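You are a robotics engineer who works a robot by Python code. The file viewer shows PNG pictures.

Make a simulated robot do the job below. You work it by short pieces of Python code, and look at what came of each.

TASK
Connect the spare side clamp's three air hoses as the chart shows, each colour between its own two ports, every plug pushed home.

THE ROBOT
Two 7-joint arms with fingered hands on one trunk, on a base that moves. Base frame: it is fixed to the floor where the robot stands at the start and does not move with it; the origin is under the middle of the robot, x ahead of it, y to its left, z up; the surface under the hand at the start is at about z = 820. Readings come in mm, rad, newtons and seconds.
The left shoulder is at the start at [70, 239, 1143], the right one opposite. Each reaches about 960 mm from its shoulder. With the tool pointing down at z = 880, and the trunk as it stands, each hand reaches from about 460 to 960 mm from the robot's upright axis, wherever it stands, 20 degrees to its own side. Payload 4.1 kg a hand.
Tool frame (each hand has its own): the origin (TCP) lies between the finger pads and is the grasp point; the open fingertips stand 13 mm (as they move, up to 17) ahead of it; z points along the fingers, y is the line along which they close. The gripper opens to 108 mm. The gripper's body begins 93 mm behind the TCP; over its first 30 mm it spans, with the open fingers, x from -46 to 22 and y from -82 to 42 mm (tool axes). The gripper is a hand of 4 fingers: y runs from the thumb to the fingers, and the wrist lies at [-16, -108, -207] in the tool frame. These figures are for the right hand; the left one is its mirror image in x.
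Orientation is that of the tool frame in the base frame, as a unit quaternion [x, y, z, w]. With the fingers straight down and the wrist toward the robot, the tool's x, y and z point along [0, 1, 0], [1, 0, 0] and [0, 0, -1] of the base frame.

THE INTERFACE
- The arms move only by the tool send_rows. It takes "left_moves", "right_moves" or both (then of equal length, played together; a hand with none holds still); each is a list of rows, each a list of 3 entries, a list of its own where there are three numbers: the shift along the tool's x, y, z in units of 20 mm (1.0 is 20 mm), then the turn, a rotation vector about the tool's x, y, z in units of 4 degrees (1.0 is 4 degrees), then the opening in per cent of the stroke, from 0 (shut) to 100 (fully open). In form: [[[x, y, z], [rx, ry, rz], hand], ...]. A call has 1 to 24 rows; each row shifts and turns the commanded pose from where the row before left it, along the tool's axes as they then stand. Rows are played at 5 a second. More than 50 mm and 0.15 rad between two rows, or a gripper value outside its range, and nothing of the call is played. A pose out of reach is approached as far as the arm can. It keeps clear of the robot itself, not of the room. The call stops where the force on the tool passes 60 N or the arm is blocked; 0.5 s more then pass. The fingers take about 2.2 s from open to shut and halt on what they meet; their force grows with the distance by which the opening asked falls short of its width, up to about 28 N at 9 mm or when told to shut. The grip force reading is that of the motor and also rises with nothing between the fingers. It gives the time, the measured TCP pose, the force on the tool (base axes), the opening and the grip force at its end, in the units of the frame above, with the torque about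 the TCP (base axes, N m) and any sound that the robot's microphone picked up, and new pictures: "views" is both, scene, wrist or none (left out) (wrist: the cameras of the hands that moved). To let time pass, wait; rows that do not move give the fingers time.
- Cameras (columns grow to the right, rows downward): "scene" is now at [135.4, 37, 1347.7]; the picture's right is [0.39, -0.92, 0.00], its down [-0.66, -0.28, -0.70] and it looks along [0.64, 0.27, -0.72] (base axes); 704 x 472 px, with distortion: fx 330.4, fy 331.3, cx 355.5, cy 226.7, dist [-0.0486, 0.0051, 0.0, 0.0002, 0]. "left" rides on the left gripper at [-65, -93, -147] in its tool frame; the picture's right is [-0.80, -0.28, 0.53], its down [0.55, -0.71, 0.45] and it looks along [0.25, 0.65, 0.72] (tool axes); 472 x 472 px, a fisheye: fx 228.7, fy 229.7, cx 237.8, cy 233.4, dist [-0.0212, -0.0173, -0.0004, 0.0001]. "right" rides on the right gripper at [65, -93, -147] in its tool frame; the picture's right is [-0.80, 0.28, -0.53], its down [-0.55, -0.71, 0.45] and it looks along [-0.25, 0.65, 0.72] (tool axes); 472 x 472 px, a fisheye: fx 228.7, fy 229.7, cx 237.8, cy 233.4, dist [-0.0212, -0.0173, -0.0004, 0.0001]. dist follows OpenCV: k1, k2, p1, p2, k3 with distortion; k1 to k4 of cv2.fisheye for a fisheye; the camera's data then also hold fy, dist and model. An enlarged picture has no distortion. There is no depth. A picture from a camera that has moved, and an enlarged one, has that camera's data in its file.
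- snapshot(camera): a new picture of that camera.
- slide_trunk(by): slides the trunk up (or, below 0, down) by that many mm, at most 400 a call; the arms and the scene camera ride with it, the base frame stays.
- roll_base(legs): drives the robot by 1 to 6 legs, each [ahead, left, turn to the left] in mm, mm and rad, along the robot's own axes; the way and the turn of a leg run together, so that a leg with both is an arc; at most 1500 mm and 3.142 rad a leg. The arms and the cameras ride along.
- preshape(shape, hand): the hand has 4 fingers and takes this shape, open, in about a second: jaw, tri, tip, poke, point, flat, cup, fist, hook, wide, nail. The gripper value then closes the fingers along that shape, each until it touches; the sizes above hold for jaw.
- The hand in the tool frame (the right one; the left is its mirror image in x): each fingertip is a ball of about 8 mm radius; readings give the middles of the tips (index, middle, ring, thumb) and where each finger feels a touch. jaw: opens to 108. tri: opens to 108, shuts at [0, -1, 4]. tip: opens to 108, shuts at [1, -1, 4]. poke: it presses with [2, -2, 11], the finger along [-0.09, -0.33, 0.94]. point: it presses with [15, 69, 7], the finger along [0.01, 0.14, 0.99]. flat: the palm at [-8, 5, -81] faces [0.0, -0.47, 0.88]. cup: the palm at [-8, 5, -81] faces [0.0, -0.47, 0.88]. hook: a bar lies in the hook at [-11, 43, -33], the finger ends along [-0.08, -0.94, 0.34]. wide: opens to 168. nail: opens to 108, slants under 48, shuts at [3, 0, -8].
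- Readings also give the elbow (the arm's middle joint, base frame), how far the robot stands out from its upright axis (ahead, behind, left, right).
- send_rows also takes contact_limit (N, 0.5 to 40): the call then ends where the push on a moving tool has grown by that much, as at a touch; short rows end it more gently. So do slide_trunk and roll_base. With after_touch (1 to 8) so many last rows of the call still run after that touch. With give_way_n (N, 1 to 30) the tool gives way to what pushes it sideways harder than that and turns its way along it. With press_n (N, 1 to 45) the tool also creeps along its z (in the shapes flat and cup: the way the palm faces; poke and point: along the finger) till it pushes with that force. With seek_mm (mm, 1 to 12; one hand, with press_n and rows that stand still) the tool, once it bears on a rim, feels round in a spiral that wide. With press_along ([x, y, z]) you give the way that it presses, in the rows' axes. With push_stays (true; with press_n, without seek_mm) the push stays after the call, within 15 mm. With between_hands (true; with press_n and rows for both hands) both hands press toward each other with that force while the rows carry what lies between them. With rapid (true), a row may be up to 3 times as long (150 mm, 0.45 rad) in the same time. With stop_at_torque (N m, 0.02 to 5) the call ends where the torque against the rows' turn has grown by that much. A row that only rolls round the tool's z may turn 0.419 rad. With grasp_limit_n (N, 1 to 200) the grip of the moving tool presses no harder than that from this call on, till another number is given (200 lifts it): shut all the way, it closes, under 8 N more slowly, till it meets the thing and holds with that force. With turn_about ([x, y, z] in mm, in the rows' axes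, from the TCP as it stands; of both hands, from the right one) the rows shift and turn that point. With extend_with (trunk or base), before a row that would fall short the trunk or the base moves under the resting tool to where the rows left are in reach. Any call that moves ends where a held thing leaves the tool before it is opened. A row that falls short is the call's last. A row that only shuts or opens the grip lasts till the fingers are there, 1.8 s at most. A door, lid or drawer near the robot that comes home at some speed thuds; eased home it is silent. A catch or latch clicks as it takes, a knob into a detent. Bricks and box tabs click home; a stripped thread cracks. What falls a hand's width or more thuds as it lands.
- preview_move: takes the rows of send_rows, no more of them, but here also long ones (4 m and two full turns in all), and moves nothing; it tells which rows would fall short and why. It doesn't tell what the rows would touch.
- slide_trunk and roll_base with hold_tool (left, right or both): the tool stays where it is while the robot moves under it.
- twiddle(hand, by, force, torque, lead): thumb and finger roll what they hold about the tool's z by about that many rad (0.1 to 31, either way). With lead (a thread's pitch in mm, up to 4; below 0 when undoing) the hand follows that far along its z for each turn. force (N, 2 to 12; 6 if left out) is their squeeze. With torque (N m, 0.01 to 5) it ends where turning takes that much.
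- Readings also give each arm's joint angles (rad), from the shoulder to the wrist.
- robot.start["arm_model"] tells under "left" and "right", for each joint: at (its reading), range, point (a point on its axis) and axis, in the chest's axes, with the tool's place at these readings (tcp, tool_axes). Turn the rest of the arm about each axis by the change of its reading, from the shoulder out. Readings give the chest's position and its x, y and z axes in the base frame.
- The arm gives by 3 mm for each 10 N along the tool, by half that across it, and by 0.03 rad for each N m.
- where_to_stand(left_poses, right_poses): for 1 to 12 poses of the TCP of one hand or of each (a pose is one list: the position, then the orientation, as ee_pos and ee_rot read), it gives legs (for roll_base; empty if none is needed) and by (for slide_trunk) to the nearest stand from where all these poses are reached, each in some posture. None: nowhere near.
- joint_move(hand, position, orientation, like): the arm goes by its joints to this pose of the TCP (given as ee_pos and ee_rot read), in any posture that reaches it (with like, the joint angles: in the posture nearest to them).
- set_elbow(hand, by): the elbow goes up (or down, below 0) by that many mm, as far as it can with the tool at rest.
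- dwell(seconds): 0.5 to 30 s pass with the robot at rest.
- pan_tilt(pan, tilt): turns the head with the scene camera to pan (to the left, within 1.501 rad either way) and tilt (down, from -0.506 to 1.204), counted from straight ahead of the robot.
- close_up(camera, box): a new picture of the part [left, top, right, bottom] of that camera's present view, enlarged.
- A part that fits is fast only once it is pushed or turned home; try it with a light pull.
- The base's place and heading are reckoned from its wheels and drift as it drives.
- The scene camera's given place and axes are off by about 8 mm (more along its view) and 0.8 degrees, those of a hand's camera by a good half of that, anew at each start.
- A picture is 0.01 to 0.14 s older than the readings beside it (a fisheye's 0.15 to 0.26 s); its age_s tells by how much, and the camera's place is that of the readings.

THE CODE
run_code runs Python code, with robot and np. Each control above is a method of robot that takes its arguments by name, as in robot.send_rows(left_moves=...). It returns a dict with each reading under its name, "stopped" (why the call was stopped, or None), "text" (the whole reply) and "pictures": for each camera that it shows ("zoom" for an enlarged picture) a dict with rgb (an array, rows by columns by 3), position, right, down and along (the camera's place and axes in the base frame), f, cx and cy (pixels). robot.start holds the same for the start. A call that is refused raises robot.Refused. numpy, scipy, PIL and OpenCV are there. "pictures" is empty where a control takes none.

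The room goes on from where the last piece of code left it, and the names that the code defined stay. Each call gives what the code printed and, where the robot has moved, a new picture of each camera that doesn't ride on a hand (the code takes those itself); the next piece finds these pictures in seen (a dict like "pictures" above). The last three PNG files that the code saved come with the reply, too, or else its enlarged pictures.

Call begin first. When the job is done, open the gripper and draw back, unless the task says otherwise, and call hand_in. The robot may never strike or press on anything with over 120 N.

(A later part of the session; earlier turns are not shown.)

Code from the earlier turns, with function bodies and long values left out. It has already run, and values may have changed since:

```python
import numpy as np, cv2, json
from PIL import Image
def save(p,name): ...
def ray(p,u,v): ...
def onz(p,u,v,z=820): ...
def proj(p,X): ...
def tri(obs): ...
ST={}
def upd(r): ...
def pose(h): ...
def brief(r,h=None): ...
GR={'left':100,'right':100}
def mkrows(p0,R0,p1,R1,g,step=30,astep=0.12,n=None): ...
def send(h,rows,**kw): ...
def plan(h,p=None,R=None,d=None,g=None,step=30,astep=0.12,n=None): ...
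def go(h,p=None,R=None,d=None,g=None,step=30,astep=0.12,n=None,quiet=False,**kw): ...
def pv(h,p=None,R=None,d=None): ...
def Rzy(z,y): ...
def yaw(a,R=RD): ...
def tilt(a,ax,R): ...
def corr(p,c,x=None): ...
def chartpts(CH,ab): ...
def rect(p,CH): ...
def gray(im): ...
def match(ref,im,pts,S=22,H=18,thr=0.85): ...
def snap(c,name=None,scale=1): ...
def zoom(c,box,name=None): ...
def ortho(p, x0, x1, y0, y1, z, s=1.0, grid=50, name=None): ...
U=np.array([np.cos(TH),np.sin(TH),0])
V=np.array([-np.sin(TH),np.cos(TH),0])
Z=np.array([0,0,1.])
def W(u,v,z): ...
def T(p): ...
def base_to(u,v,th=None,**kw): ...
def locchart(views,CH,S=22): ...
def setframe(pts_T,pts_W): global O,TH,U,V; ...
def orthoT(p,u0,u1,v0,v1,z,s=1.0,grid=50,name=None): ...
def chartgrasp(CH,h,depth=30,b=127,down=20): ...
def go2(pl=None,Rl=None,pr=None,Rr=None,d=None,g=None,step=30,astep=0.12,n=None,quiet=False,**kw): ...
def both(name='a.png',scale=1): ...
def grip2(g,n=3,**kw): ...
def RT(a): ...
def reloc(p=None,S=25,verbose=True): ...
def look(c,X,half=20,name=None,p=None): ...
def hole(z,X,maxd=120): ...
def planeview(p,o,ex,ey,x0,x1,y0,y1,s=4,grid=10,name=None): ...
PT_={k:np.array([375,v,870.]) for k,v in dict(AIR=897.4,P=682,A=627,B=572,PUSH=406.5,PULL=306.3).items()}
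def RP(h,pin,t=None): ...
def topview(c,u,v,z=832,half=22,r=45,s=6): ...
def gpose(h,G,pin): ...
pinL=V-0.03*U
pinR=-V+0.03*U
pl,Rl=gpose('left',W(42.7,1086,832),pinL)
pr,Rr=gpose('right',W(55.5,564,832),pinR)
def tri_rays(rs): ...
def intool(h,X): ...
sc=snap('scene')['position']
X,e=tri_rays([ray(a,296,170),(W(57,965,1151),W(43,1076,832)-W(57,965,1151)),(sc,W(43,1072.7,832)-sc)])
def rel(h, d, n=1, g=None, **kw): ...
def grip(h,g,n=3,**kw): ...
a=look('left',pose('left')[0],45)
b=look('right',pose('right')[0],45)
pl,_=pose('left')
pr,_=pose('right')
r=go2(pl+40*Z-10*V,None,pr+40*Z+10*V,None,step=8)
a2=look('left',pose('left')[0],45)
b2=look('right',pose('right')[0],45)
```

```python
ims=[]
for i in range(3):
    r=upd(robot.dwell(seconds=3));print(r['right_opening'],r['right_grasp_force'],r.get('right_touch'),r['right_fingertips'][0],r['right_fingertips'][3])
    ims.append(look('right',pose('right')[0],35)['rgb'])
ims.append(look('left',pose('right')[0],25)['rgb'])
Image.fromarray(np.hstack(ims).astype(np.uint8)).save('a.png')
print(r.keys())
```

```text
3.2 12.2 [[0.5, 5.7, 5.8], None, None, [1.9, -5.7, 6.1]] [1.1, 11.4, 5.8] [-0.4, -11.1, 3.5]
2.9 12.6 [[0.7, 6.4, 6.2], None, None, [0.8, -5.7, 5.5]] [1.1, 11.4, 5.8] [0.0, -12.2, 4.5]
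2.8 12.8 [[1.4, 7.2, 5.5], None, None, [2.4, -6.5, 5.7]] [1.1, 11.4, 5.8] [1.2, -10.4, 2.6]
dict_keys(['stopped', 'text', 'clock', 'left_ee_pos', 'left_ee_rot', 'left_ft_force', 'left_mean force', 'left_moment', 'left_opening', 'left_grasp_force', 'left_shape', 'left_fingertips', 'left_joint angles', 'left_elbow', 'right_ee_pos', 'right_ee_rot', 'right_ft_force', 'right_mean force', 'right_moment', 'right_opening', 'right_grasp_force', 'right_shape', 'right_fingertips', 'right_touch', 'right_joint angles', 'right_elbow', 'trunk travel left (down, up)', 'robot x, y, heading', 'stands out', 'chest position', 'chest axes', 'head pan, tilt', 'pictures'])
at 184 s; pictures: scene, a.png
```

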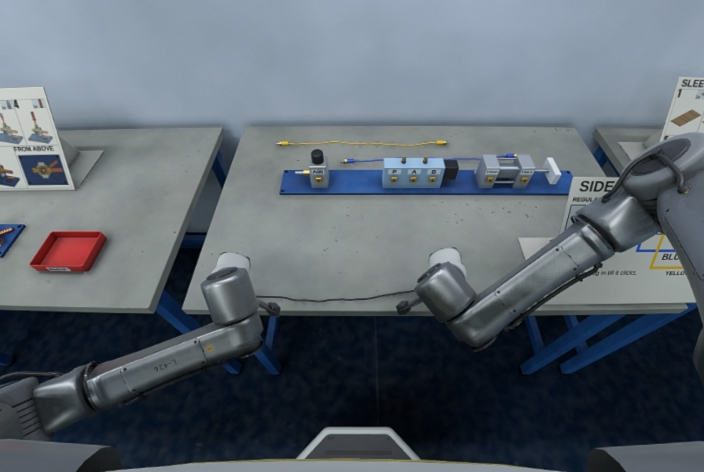

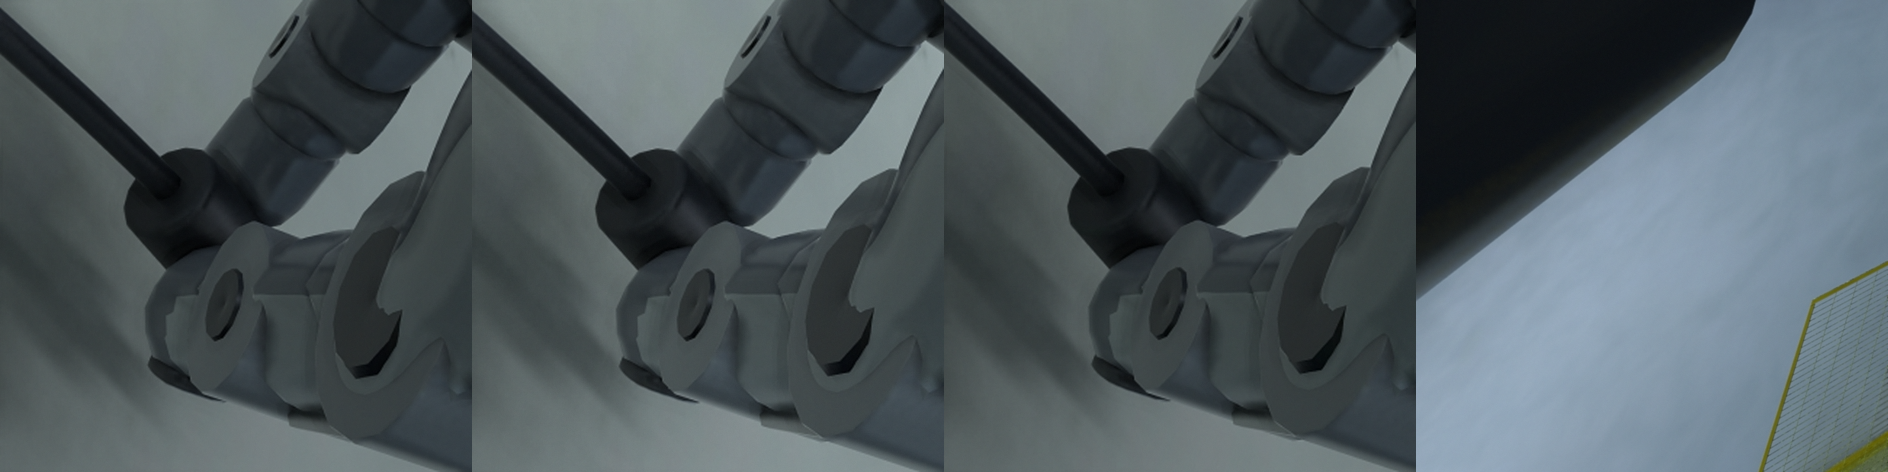

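```python
go('left',d=45*Z,g=35,quiet=True)
robot.dwell(seconds=0.5)
topview('left',38,1088,830,half=60,s=8)
Image.fromarray(topview('left',38,1088,830,half=60,s=8)).save('a.png')
```

```text
at 185 s; pictures: scene, a.png
```

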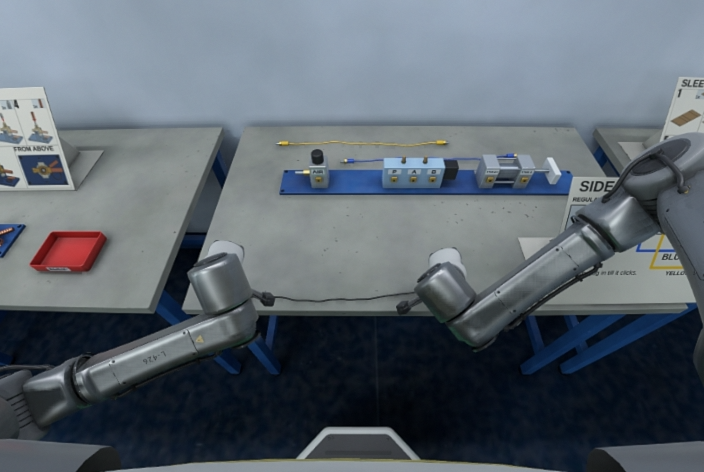

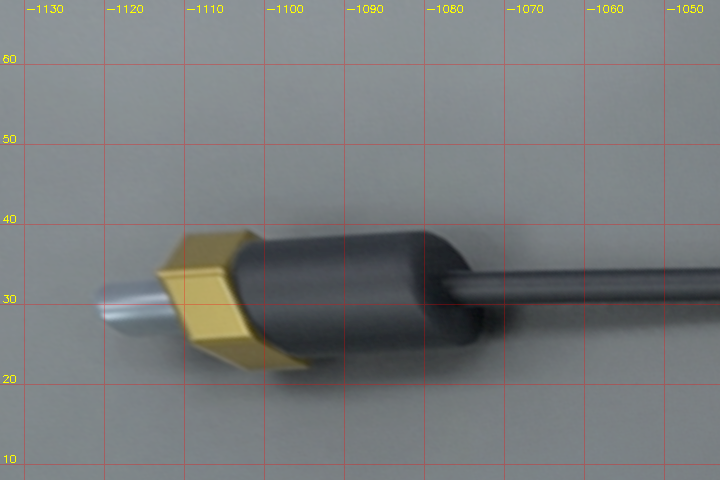

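```python
def goto(h,p,R=None,tol=0.8,**kw):
    # move, then trim by the mean of the readings
    r=go(h,p,R,quiet=True,**kw)
    if r['stopped']: return r
    e=np.array(p)-pose(h)[0]
    if np.linalg.norm(e)>tol*2: r=rel(h,e*0.8)
    return r
def press(h,dirw,N,n=4,g=None,**kw):
    if g is not None: GR[h]=g
    _,R=pose(h)
    r=send(h,[[[0,0,0],[0,0,0],GR[h]]]*n,press_n=N,press_along=R.inv().apply(dirw).tolist(),**kw);brief(r,h);print('   T',T(r[h+'_ee_pos']));return r
pinL=V-0.06*U
pl,Rl=gpose('left',W(31.2,1091,830),pinL)
goto('left',pl+25*Z,Rl,g=22);goto('left',pl+4*Z,Rl,step=6)
r=press('left',-Z,5,n=8);print(r['left_fingertips'])
r=press('left',-Z,5,n=8,g=0,grasp_limit_n=10);print(r['left_fingertips'])
a=look('left',pose('left')[0],35)
r=rel('left',8*Z,4);brief(r,'left');print(r['left_fingertips'])
b=look('left',pose('left')[0],35)
Image.fromarray(np.hstack([a['rgb'],b['rgb']]).astype(np.uint8)).save('a.png')
```

```text
left t 191.9 pos [416.6, 649.7, 832.8] y [ 0.999 -0.053  0.005] z [ 0.028  0.456 -0.89 ] F [-0.5, 0.6, 4.6] M [0.05, -0.06, 0.0] open 24.2 g 0.0 stop None
  > left_mean force: [-0.03, 0.3, 3.72]
  > left_touch: [[-3.3, 21.7, 12.9], -, -, [-2.9, -23.8, 13.2]]
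  > right_mean force: [0.19, 0.12, -0.15]
  > right_touch: [[2.6, 6.8, 5.9], -, -, [2.8, -4.3, 5.2]]
  > left joints allow a turn about the tool's z of: [5.061, -1.745]
   T [  31.2 1088.2  832.8]
[[0.6, 18.8, 3.6], [9.5, -3.6, -51.6], [26.9, -6.3, -59.3], [1.1, -20.2, 3.2]]
left t 194.1 pos [418.5, 648.6, 833.4] y [ 0.999 -0.053  0.005] z [ 0.028  0.456 -0.89 ] F [0.6, -0.6, 3.8] M [0.02, -0.06, -0.05] open 7.0 g 9.7 stop None
  > left_mean force: [1.06, 0.44, 5.11]
  > left_touch: [[-0.9, 8.6, 6.9], -, -, [-1.8, -5.6, 4.8]]
  > right_mean force: [-0.05, 0.11, -0.11]
  > right_touch: [[2.1, 7.2, 6.5], -, -, [2.0, -5.8, 6.3]]
  > left joints allow a turn about the tool's z of: [5.061, -1.745]
   T [  33.2 1087.3  833.4]
[[-1.3, 11.7, 4.5], [9.2, -3.2, -59.8], [26.6, -5.6, -69.4], [-1.3, -10.8, 2.8]]
left t 195.3 pos [417.3, 647.8, 839.9] y [ 0.998 -0.055 -0.   ] z [ 0.025  0.457 -0.889] F [-0.2, 0.4, 0.2] M [-0.03, 0.0, 0.01] open 8.0 g 4.4 stop None
  > left_touch: [[-1.6, 6.1, 6.7], -, -, [-2.3, -5.8, 4.9]]
  > right_touch: [[2.1, 6.6, 6.2], -, -, [2.4, -6.4, 6.0]]
  > left joints allow a turn about the tool's z of: [5.061, -1.745]
[[-1.3, 11.7, 4.5], [9.3, -3.3, -61.5], [27.1, -4.8, -68.8], [-0.1, -11.8, 2.6]]
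at 195 s; pictures: scene, a.png
```

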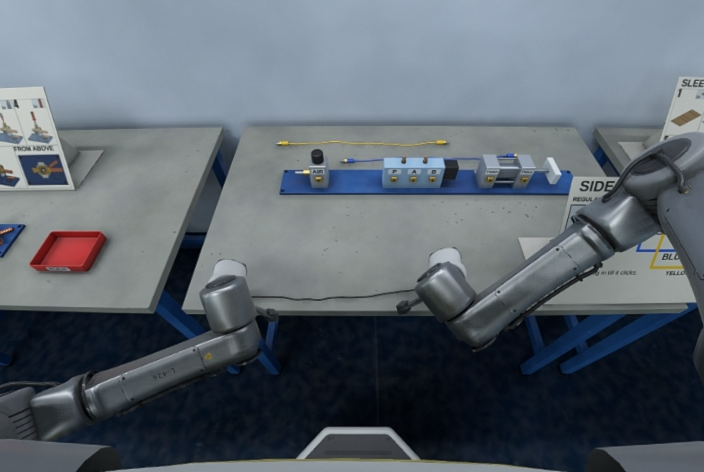

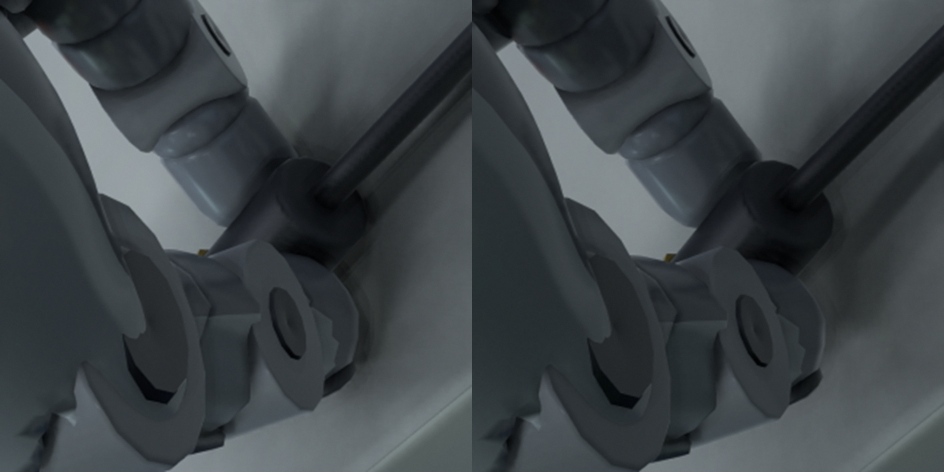

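```python
def yawv(a): return U*np.cos(np.radians(a))+V*np.sin(np.radians(a))
r=go2(W(70,1060,880),RP('left',yawv(80)),W(85,590,880),RP('right',yawv(-80)),step=8,astep=0.04)
if not r['stopped']: r=go2(W(170,980,900),RP('left',yawv(45)),W(170,630,900),RP('right',yawv(-45)),step=10,astep=0.05)
if not r['stopped']: r=go2(W(260,897,890),RP('left',U),W(260,682,890),RP('right',U),step=10,astep=0.05)
print(T(r['left_elbow']),T(r['right_elbow']))
both('a.png',2)
```

```text
left t 197.6 pos [451.4, 619.5, 878.9] y [ 0.956 -0.294 -0.002] z [ 0.13   0.43  -0.894] F [-0.1, -0.7, -0.5] M [0.03, 0.02, 0.0] open 8.0 g 4.5 stop None
right t 197.6 pos [407.8, 147.8, 880.2] y [ 0.999  0.05  -0.002] z [ 0.021 -0.452 -0.892] F [-0.6, -0.8, -0.9] M [-0.02, 0.01, -0.03] open 4.0 g 12.9 stop None
  > left_touch: [[-1.0, 6.2, 5.6], -, -, [-2.3, -5.6, 4.8]]
  > right_touch: [[2.0, 6.9, 7.0], -, -, [2.1, -6.1, 6.2]]
  > left joints allow a turn about the tool's z of: [4.887, -1.92]
  > right joints allow a turn about the tool's z of: [1.222, -1.396]
left t 200.9 pos [540.9, 524.4, 900.8] y [ 0.617 -0.787 -0.001] z [ 0.357  0.282 -0.89 ] F [-0.5, -0.3, -0.1] M [0.04, 0.01, 0.0] open 7.7 g 4.4 stop None
right t 200.9 pos [499.3, 177.0, 902.1] y [ 0.785  0.62  -0.   ] z [ 0.283 -0.36  -0.889] F [-0.9, 0.1, -1.1] M [0.0, 0.0, 0.0] open 2.8 g 12.4 stop None
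  > left_touch: [[-1.6, 6.9, 5.6], -, -, [-1.9, -6.4, 4.5]]
  > right_touch: [[1.8, 5.8, 7.4], -, -, [1.8, -6.1, 5.2]]
  > left joints allow a turn about the tool's z of: [4.538, -2.618]
  > right joints allow a turn about the tool's z of: [1.571, -5.934]
left t 203.8 pos [593.8, 462.3, 894.2] y [ 0.131 -0.991  0.009] z [ 0.451  0.052 -0.891] F [0.4, -0.6, -0.1] M [-0.06, -0.04, 0.0] open 7.4 g 3.9 stop stopped in row 13 (right hand): the held thing left the tool; the commanded pose is now the measured one
right t 203.8 pos [562.7, 205.5, 892.6] y [0.367 0.93  0.002] z [ 0.425 -0.166 -0.89 ] F [-0.4, -0.4, 0.2] M [-0.02, -0.02, 0.03] open 0.3 g 18.8 stop stopped in row 13 (right hand): the held thing left the tool; the commanded pose is now the measured one
  > left_touch: [[-0.8, 7.1, 6.0], -, -, [-2.0, -6.2, 5.0]]
  > left joints allow a turn about the tool's z of: [0.524, -1.92]
  > right joints allow a turn about the tool's z of: [3.665, -5.061]
  > stopped in row 13 (right hand): the held thing left the tool; the commanded pose is now the measured one
[ -90.  1256.6 1188.7] [ -14.2  358.6 1298.1]
at 204 s; pictures: scene, a.png
```

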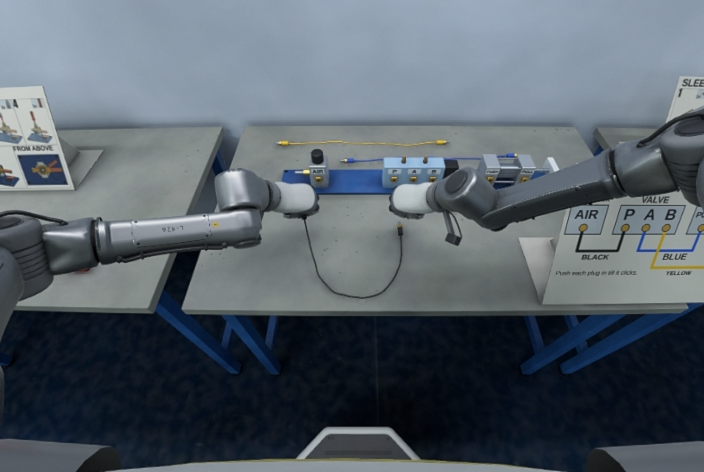

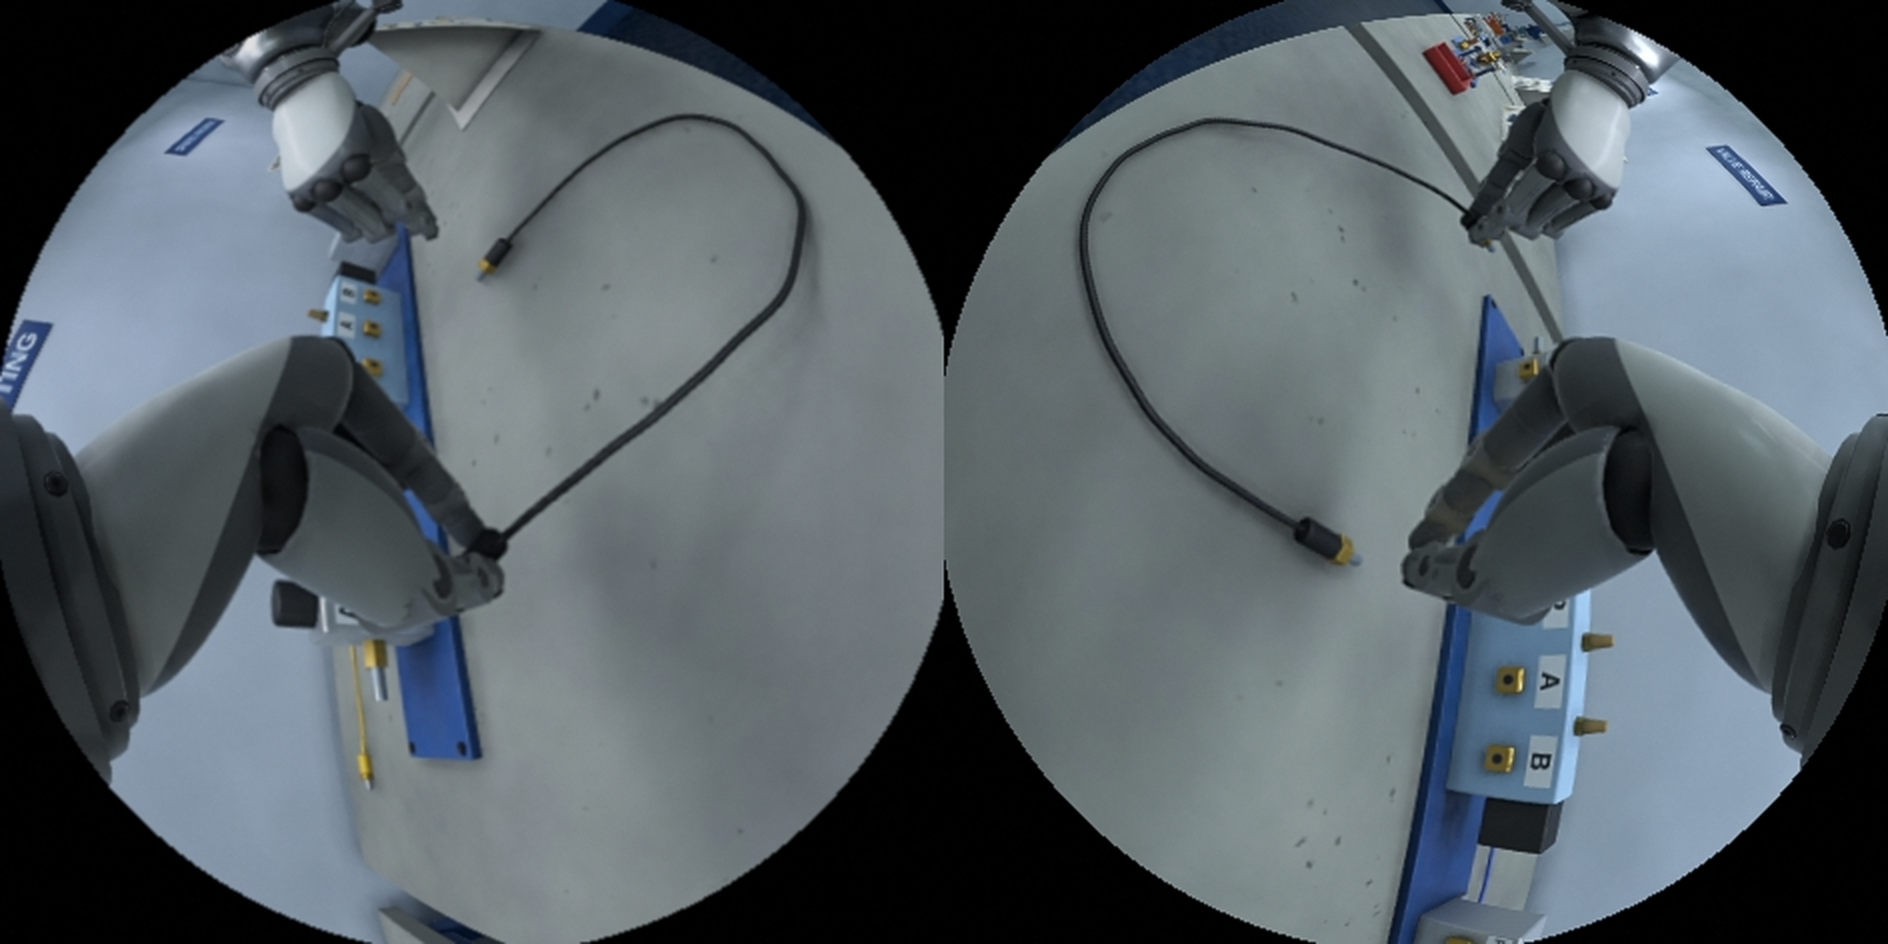

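```python
go('right',d=30*Z+20*U,g=30,quiet=True)
go('left',W(285,897,885),RP('left',U),step=6,astep=0.03)
robot.dwell(seconds=0.5)
pL,RL=pose('left')
a=look('right',pL+12*U,22);b=look('left',pL,35)
Image.fromarray(np.hstack([planeview(a,pL,-U,Z,-50,40,-40,30,8),cv2.resize(np.array(b['rgb']).astype(np.uint8),(560,560))])).save('a.png')
print(T(a['position']),T(pL))
```

```text
left t 208.1 pos [645.3, 428.1, 886.1] y [-0.122 -0.993 -0.007] z [ 0.456 -0.05  -0.888] F [0.3, 0.7, -0.6] M [-0.02, 0.0, 0.01] open 7.4 g 4.0 stop None
  > left_touch: [[-1.0, 7.3, 5.7], -, -, [-2.0, -4.4, 4.4]]
  > left joints allow a turn about the tool's z of: [0.0, -1.571]
[ 104.9  602.4 1020.1] [285.2 896.  886.1]
at 209 s; pictures: scene, a.png
```

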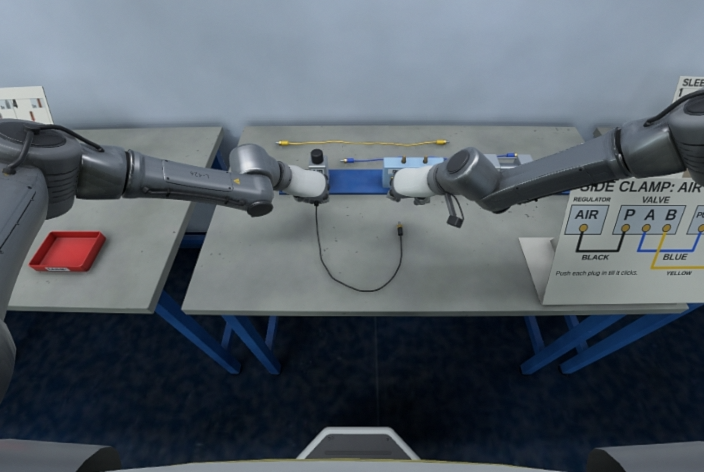

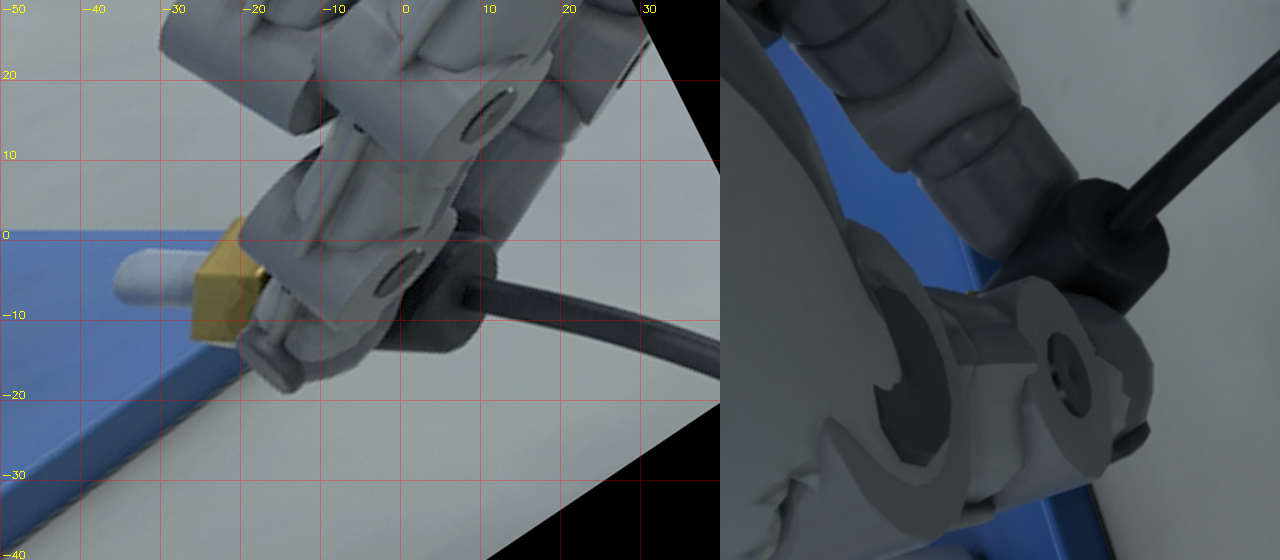

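```python
def pinview(c,k,x0=-70,x1=15,half=None,s=9,hy=20):
    P=W(*PT_[k]);p=snap(c);d=np.linalg.norm(p['position']-P)
    if half is None: half=max(20,p['f']*50/d)
    z=look(c,P+(x0+x1)/2*U,half,p=p)
    w=P-z['position'];w=w-U*(w@U);w/=np.linalg.norm(w);e=np.cross(w,U)
    if e[2]<0: e=-e
    im=planeview(z,P,U,e,x0,x1,-hy,hy,s,grid=5)
    ev=np.array([e@V,e[2]]);print('view',c,'cam',T(z['position']),'e(v,z)',ev.round(3))
    return im,ev
goto('left',W(*PT_['AIR'])-60*U+4.7*Z,RP('left',U),step=6)
go('right',W(300,600,960),RT(50),quiet=True)
go('right',W(300,600,900),RT(50),quiet=True);robot.dwell(seconds=0.5)
i1,e1=pinview('right','AIR')
go('right',W(330,650,1020),RT(30),quiet=True)
pv('right',W(425,760,1020),RT(15))
go('right',W(425,760,1020),RT(15));robot.dwell(seconds=0.5)
i2,e2=pinview('right','AIR')
Image.fromarray(np.vstack([i1,i2])).save('a.png');snap('right','b.png')
print(T(ST['left_ee_pos']),ST['left_grasp_force'],ST['left_opening'])
```

```text
view right cam [ 187.3  571.6 1046.6] e(v,z) [0.477 0.879]
every row is in reach
right fingertips at the last pose, as now bent (base frame): [[789.0, 277.0, 1014.0], [764.0, 264.0, 1069.0], [762.0, 245.0, 1078.0], [742.0, 268.0, 1015.0]]
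right t 218.0 pos [769.4, 276.1, 1018.6] y [ 0.99   0.138 -0.003] z [-0.003 -0.    -1.   ] F [0.3, -0.1, -0.2] M [0.01, 0.0, 0.02] open 33.6 g 0.1 stop None
  > left_touch: [[-1.0, 6.8, 5.7], -, -, [-2.5, -4.4, 5.4]]
  > right joints allow a turn about the tool's z of: [0.873, 0.0]
view right cam [ 318.5  798.9 1163. ] e(v,z) [0.948 0.319]
[314.6 898.2 876. ] 4.3 8.4
at 219 s; pictures: scene, a.png, b.png
```

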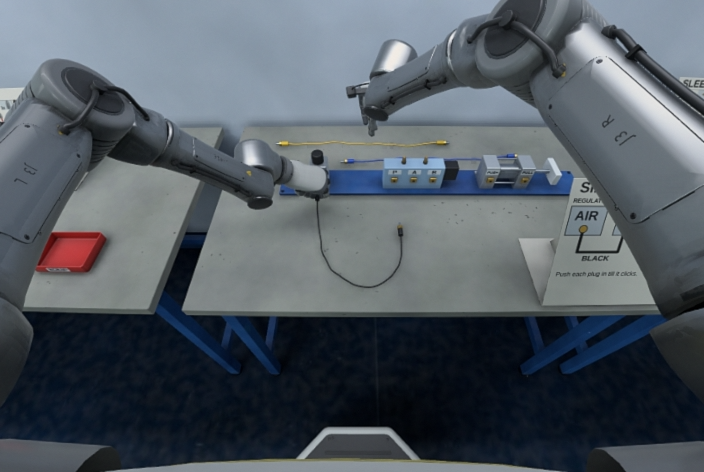

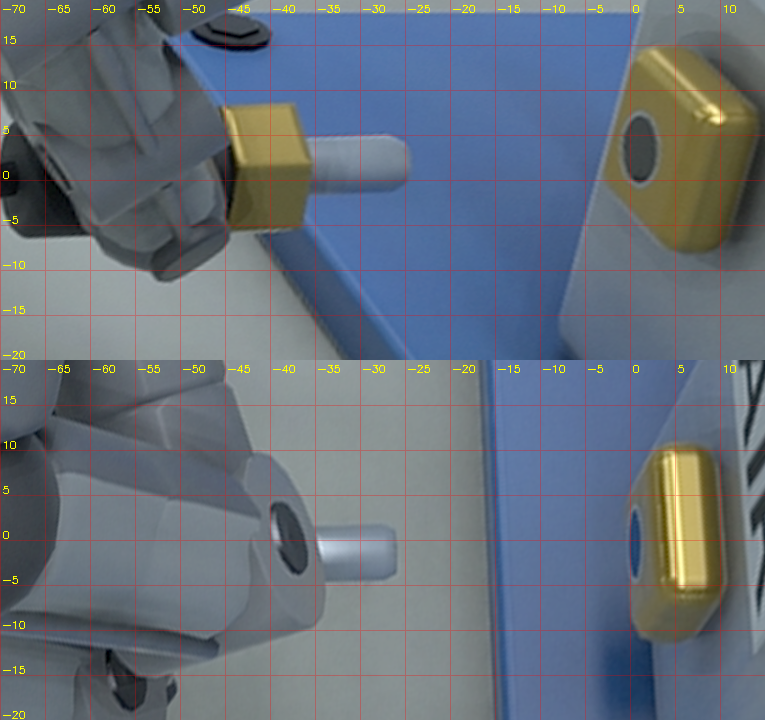

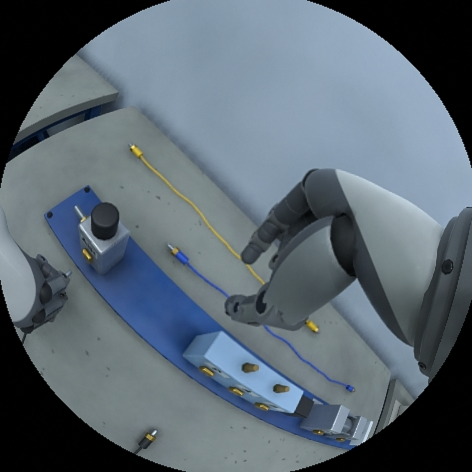

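```python
r=rel('left',22*U+0.7*V+1.3*Z,8);robot.dwell(seconds=0.5)
i2,e2=pinview('right','AIR',-50,15,s=12,hy=15)
go('right',W(330,650,1020),RT(30),quiet=True)
go('right',W(320,640,960),RT(50),quiet=True);go('right',W(310,640,890),RT(50),quiet=True);robot.dwell(seconds=0.5)
i1,e1=pinview('right','AIR',-50,15,s=12,hy=15)
Image.fromarray(np.vstack([i1,i2])).save('a.png')
print(T(ST['left_ee_pos']),ST['left_grasp_force'],ST['left_opening'])
```

```text
view right cam [ 318.3  798.8 1163.2] e(v,z) [0.948 0.319]
view right cam [ 196.4  611.7 1032.9] e(v,z) [0.495 0.869]
[337.1 898.3 878.1] 4.4 8.4
at 227 s; pictures: scene, a.png
```

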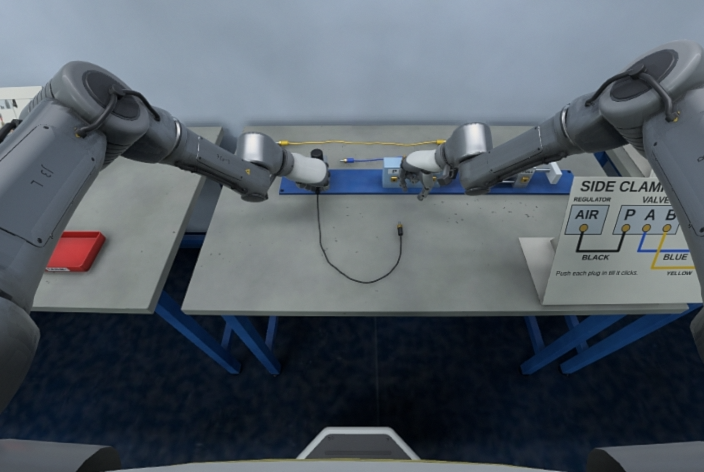

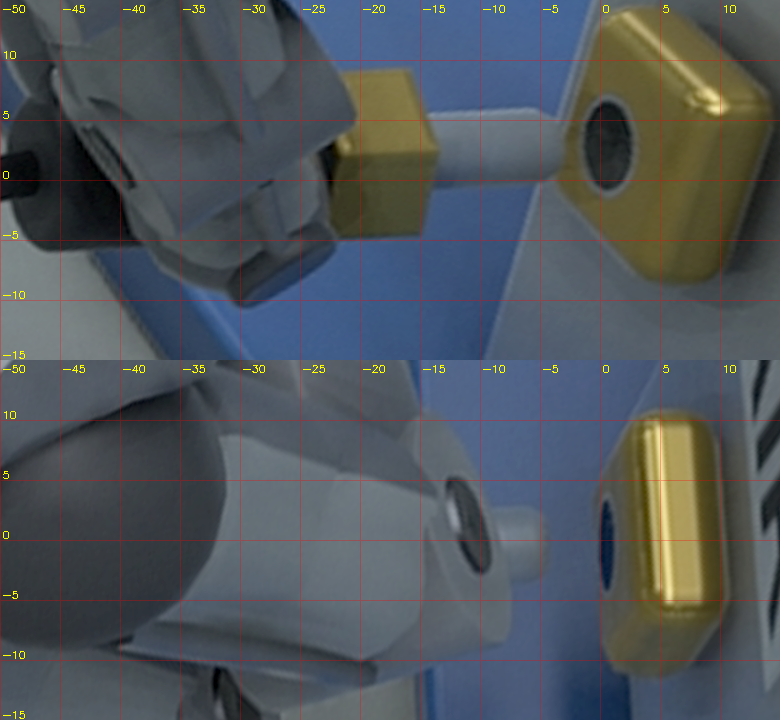

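```python
r=rel('left',16*U+0.3*Z,20,contact_limit=3);brief(r,'left');print(T(r['left_ee_pos']))
r=upd(robot.dwell(seconds=0.6));brief(r,'left')
i1,e1=pinview('right','AIR',-50,15,s=12,hy=15)
Image.fromarray(i1).save('a.png')
```

```text
left t 229.7 pos [702.6, 422.6, 877.5] y [-0.125 -0.992  0.001] z [ 0.448 -0.057 -0.892] F [0.4, 0.5, 0.3] M [-0.01, 0.01, 0.01] open 0.0 g 5.1 stop stopped in row 11 (left hand): the held thing left the tool; the commanded pose is now the measured one
  > left joints allow a turn about the tool's z of: [0.698, -0.175]
  > stopped in row 11 (left hand): the held thing left the tool; the commanded pose is now the measured one
[342.7 897.5 877.5]
left t 230.4 pos [702.6, 422.7, 877.4] y [-0.125 -0.992  0.001] z [ 0.447 -0.057 -0.893] F [1.6, 0.3, -0.4] M [0.02, -0.04, 0.02] open 0.0 g 10.4 stop None
  > left_mean force: [0.07, 0.39, -0.15]
  > right_mean force: [-0.06, 0.09, -0.02]
view right cam [ 196.4  611.8 1033. ] e(v,z) [0.496 0.868]
at 230 s; pictures: scene, a.png
```

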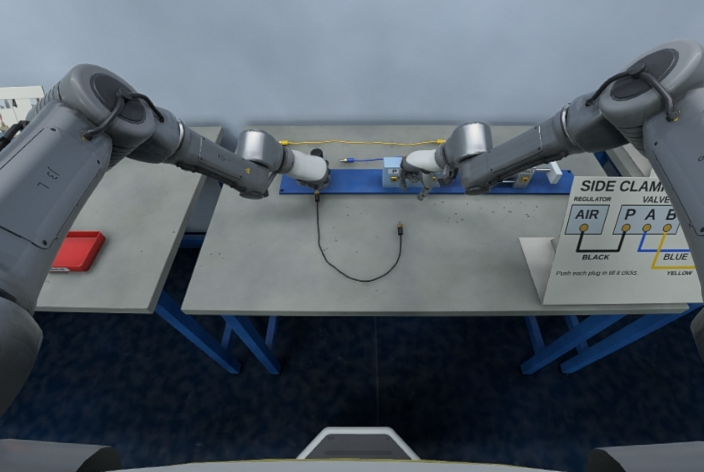

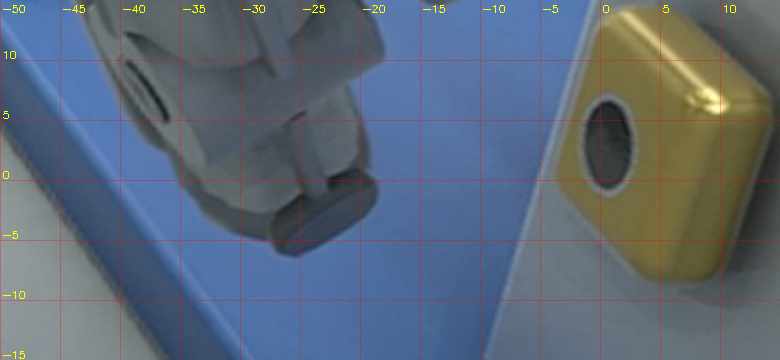

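```python
go('left',d=-30*U+30*Z,g=30,quiet=True);go('right',d=-30*U+70*Z,quiet=True)
go2(W(300,1040,1000),RP('left',yawv(30)),W(290,560,1000),RP('right',yawv(-30)),quiet=True)
for h in('left','right'): upd(robot.preshape(shape='nail',hand=h))
r=grip2(24,3,grasp_limit_n=200);print(r['left_fingertips'],r['right_fingertips'])
Image.fromarray(np.vstack([np.hstack([topview('scene',325,895,830,r=60,s=5),topview('scene',220,700,830,r=60,s=5)]),np.hstack([topview('left',325,895,830,half=45,r=60,s=5),topview('right',220,700,830,half=45,r=60,s=5)])])).save('a.png')
```

```text
left t 239.3 pos [677.6, 571.6, 1000.0] y [ 0.39  -0.921 -0.006] z [ 0.412  0.181 -0.893] F [-0.1, -1.1, 0.3] M [0.0, 0.01, -0.02] open 26.0 g 0.1 stop None
right t 239.3 pos [607.6, 92.6, 1000.0] y [ 0.605  0.796 -0.001] z [ 0.363 -0.276 -0.89 ] F [0.0, 0.3, -0.3] M [0.01, 0.0, 0.01] open 26.8 g 0.1 stop None
  > left_mean force: [-0.03, 0.04, 0.07]
  > right_mean force: [-0.08, 0.07, -0.07]
  > left joints allow a turn about the tool's z of: [0.175, -4.014]
  > right joints allow a turn about the tool's z of: [4.014, -0.524]
[[-1.3, 19.9, -6.8], [8.4, -4.4, -51.1], [27.4, -6.8, -59.4], [0.3, -22.6, -9.9]] [[2.6, 19.5, -8.0], [-9.0, -4.6, -51.0], [-26.3, -8.6, -60.0], [0.3, -23.1, -8.3]]
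at 239 s; pictures: scene, a.png
```

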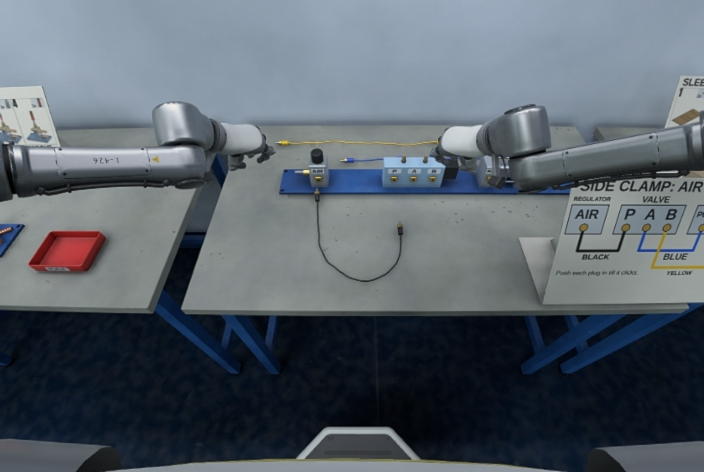

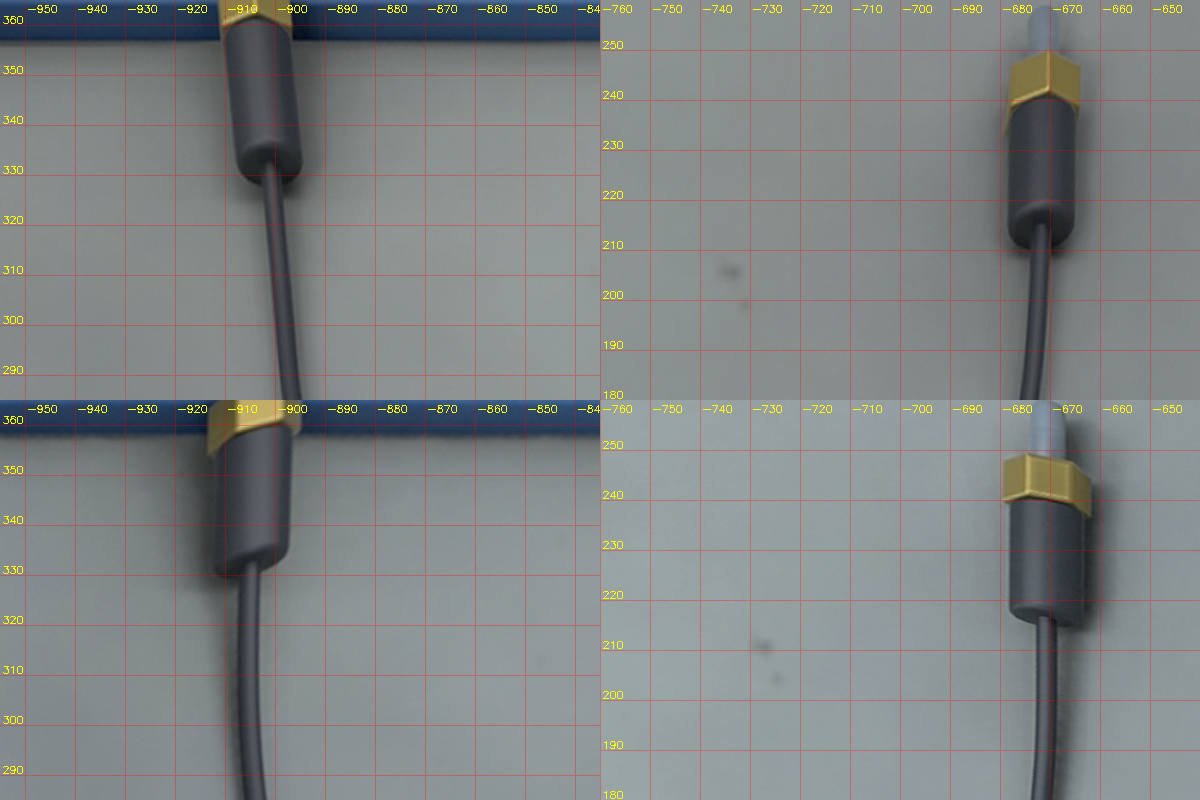

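```python
def npose(h,G,pin,t):
    R=RP(h,pin,t);return np.array(G)-R.apply([1.5 if h=='right' else -1.0,0,-8]),R
pr,Rr=npose('right',W(228,671.2,830),yawv(-1),22)
goto('right',pr+60*Z,Rr);goto('right',pr+8*Z,Rr,step=10)
r=press('right',-Z,3,n=10);print(r['right_fingertips'])
a=look('right',pose('right')[0],45)
r=press('right',-Z,3,n=10,g=0,grasp_limit_n=5);print(r['right_fingertips'])
b=look('right',pose('right')[0],45)
r=rel('right',8*Z,2);brief(r,'right');print(r['right_fingertips'])
c=look('right',pose('right')[0],45)
d=planeview(look('left',pose('right')[0],20),pose('right')[0],-U,Z,-45,33,-35,43,6)
Image.fromarray(np.hstack([a['rgb'],b['rgb'],c['rgb'],cv2.resize(d,(472,472))]).astype(np.uint8)).save('a.png')
```

```text
right t 245.4 pos [566.2, 212.4, 823.8] y [0.144 0.99  0.003] z [ 0.369 -0.05  -0.928] F [1.5, -0.3, 3.0] M [0.08, -0.01, -0.04] open 27.1 g 0.1 stop None
  > left_mean force: [0.0, -0.04, 0.07]
  > right_mean force: [0.37, -0.28, 0.48]
  > right_touch: [[4.9, 17.1, 0.4], -, -, -]
  > right joints allow a turn about the tool's z of: [2.269, -4.712]
   T [232.8 672.3 823.8]
[[2.6, 19.5, -8.0], [-9.0, -4.6, -51.0], [-26.3, -8.6, -60.0], [0.3, -23.1, -8.3]]
right t 248.4 pos [565.8, 212.5, 824.0] y [0.144 0.99  0.003] z [ 0.369 -0.05  -0.928] F [0.3, 0.1, 2.2] M [0.01, 0.0, 0.0] open 10.1 g 5.0 stop None
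  > left_mean force: [-0.05, -0.22, -0.05]
  > right_mean force: [-0.05, 0.6, 2.58]
  > right_touch: [[4.5, 7.6, -5.4], -, -, [2.1, -5.9, -6.6]]
  > right joints allow a turn about the tool's z of: [2.269, -4.712]
   T [232.4 672.4 824. ]
[[3.0, 13.0, -7.7], [-9.4, -3.2, -60.9], [-26.8, -6.5, -68.9], [1.0, -11.5, -8.5]]
right t 249.3 pos [566.6, 212.9, 827.5] y [0.144 0.99  0.001] z [ 0.368 -0.052 -0.928] F [0.0, -0.2, 0.3] M [0.0, 0.0, -0.02] open 9.8 g 2.9 stop None
  > right_touch: [[3.0, 7.6, -7.1], -, -, [1.6, -5.5, -6.8]]
  > right joints allow a turn about the tool's z of: [2.443, -4.712]
[[1.5, 14.8, -7.7], [-9.7, -3.3, -59.6], [-27.5, -5.8, -66.5], [1.0, -11.5, -8.5]]
at 249 s; pictures: scene, a.png
```

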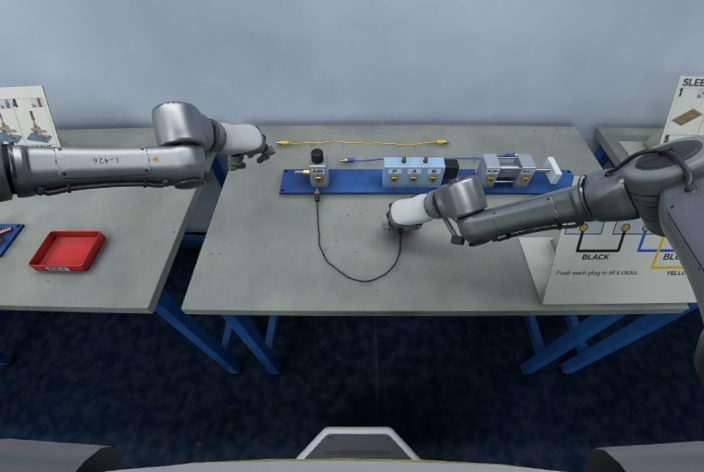

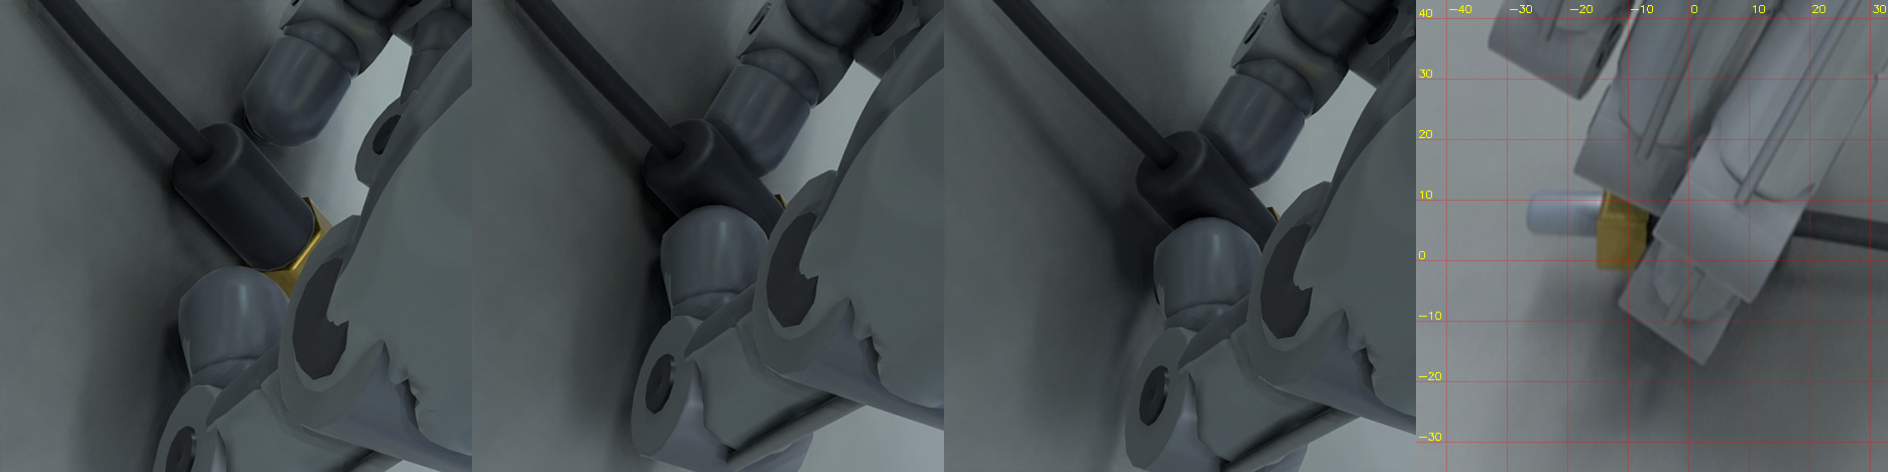

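```python
ims=[]
for f in (8,12,18,28):
    r=rel('right',[0,0,0],6,0,grasp_limit_n=f);print(f,r['stopped'],r['right_opening'],r['right_grasp_force'],r.get('right_touch'),r['right_fingertips'][0],r['right_fingertips'][3],r['right_mean force'])
    ims.append(look('right',pose('right')[0],45)['rgb'])
    if r['stopped']: break
Image.fromarray(np.hstack(ims).astype(np.uint8)).save('a.png')
planeview(look('left',pose('right')[0],20),pose('right')[0],-U,Z,-45,33,-25,33,8,name='b.png');
```

```text
8 None 8.4 4.2 [[2.8, 7.6, -6.9], None, None, [2.1, -4.7, -6.9]] [3.4, 13.0, -7.0] [1.0, -11.5, -8.5] [0.24, 0.01, -0.4]
12 None 9.0 5.4 [[2.9, 7.2, -7.3], None, None, [0.6, -4.9, -5.5]] [2.6, 12.6, -8.2] [1.0, -11.5, -8.5] [-0.25, 0.06, -0.42]
18 None 7.5 8.0 [[2.4, 6.5, -7.5], None, None, [2.0, -5.1, -5.9]] [3.3, 12.3, -6.6] [1.0, -11.5, -8.5] [0.07, 0.09, -0.2]
28 None 7.2 12.7 [[1.7, 7.0, -6.4], None, None, [0.8, -5.7, -5.2]] [2.9, 12.1, -7.8] [1.7, -11.6, -9.9] [0.01, -0.07, -0.24]
at 256 s; pictures: scene, a.png, b.png
```

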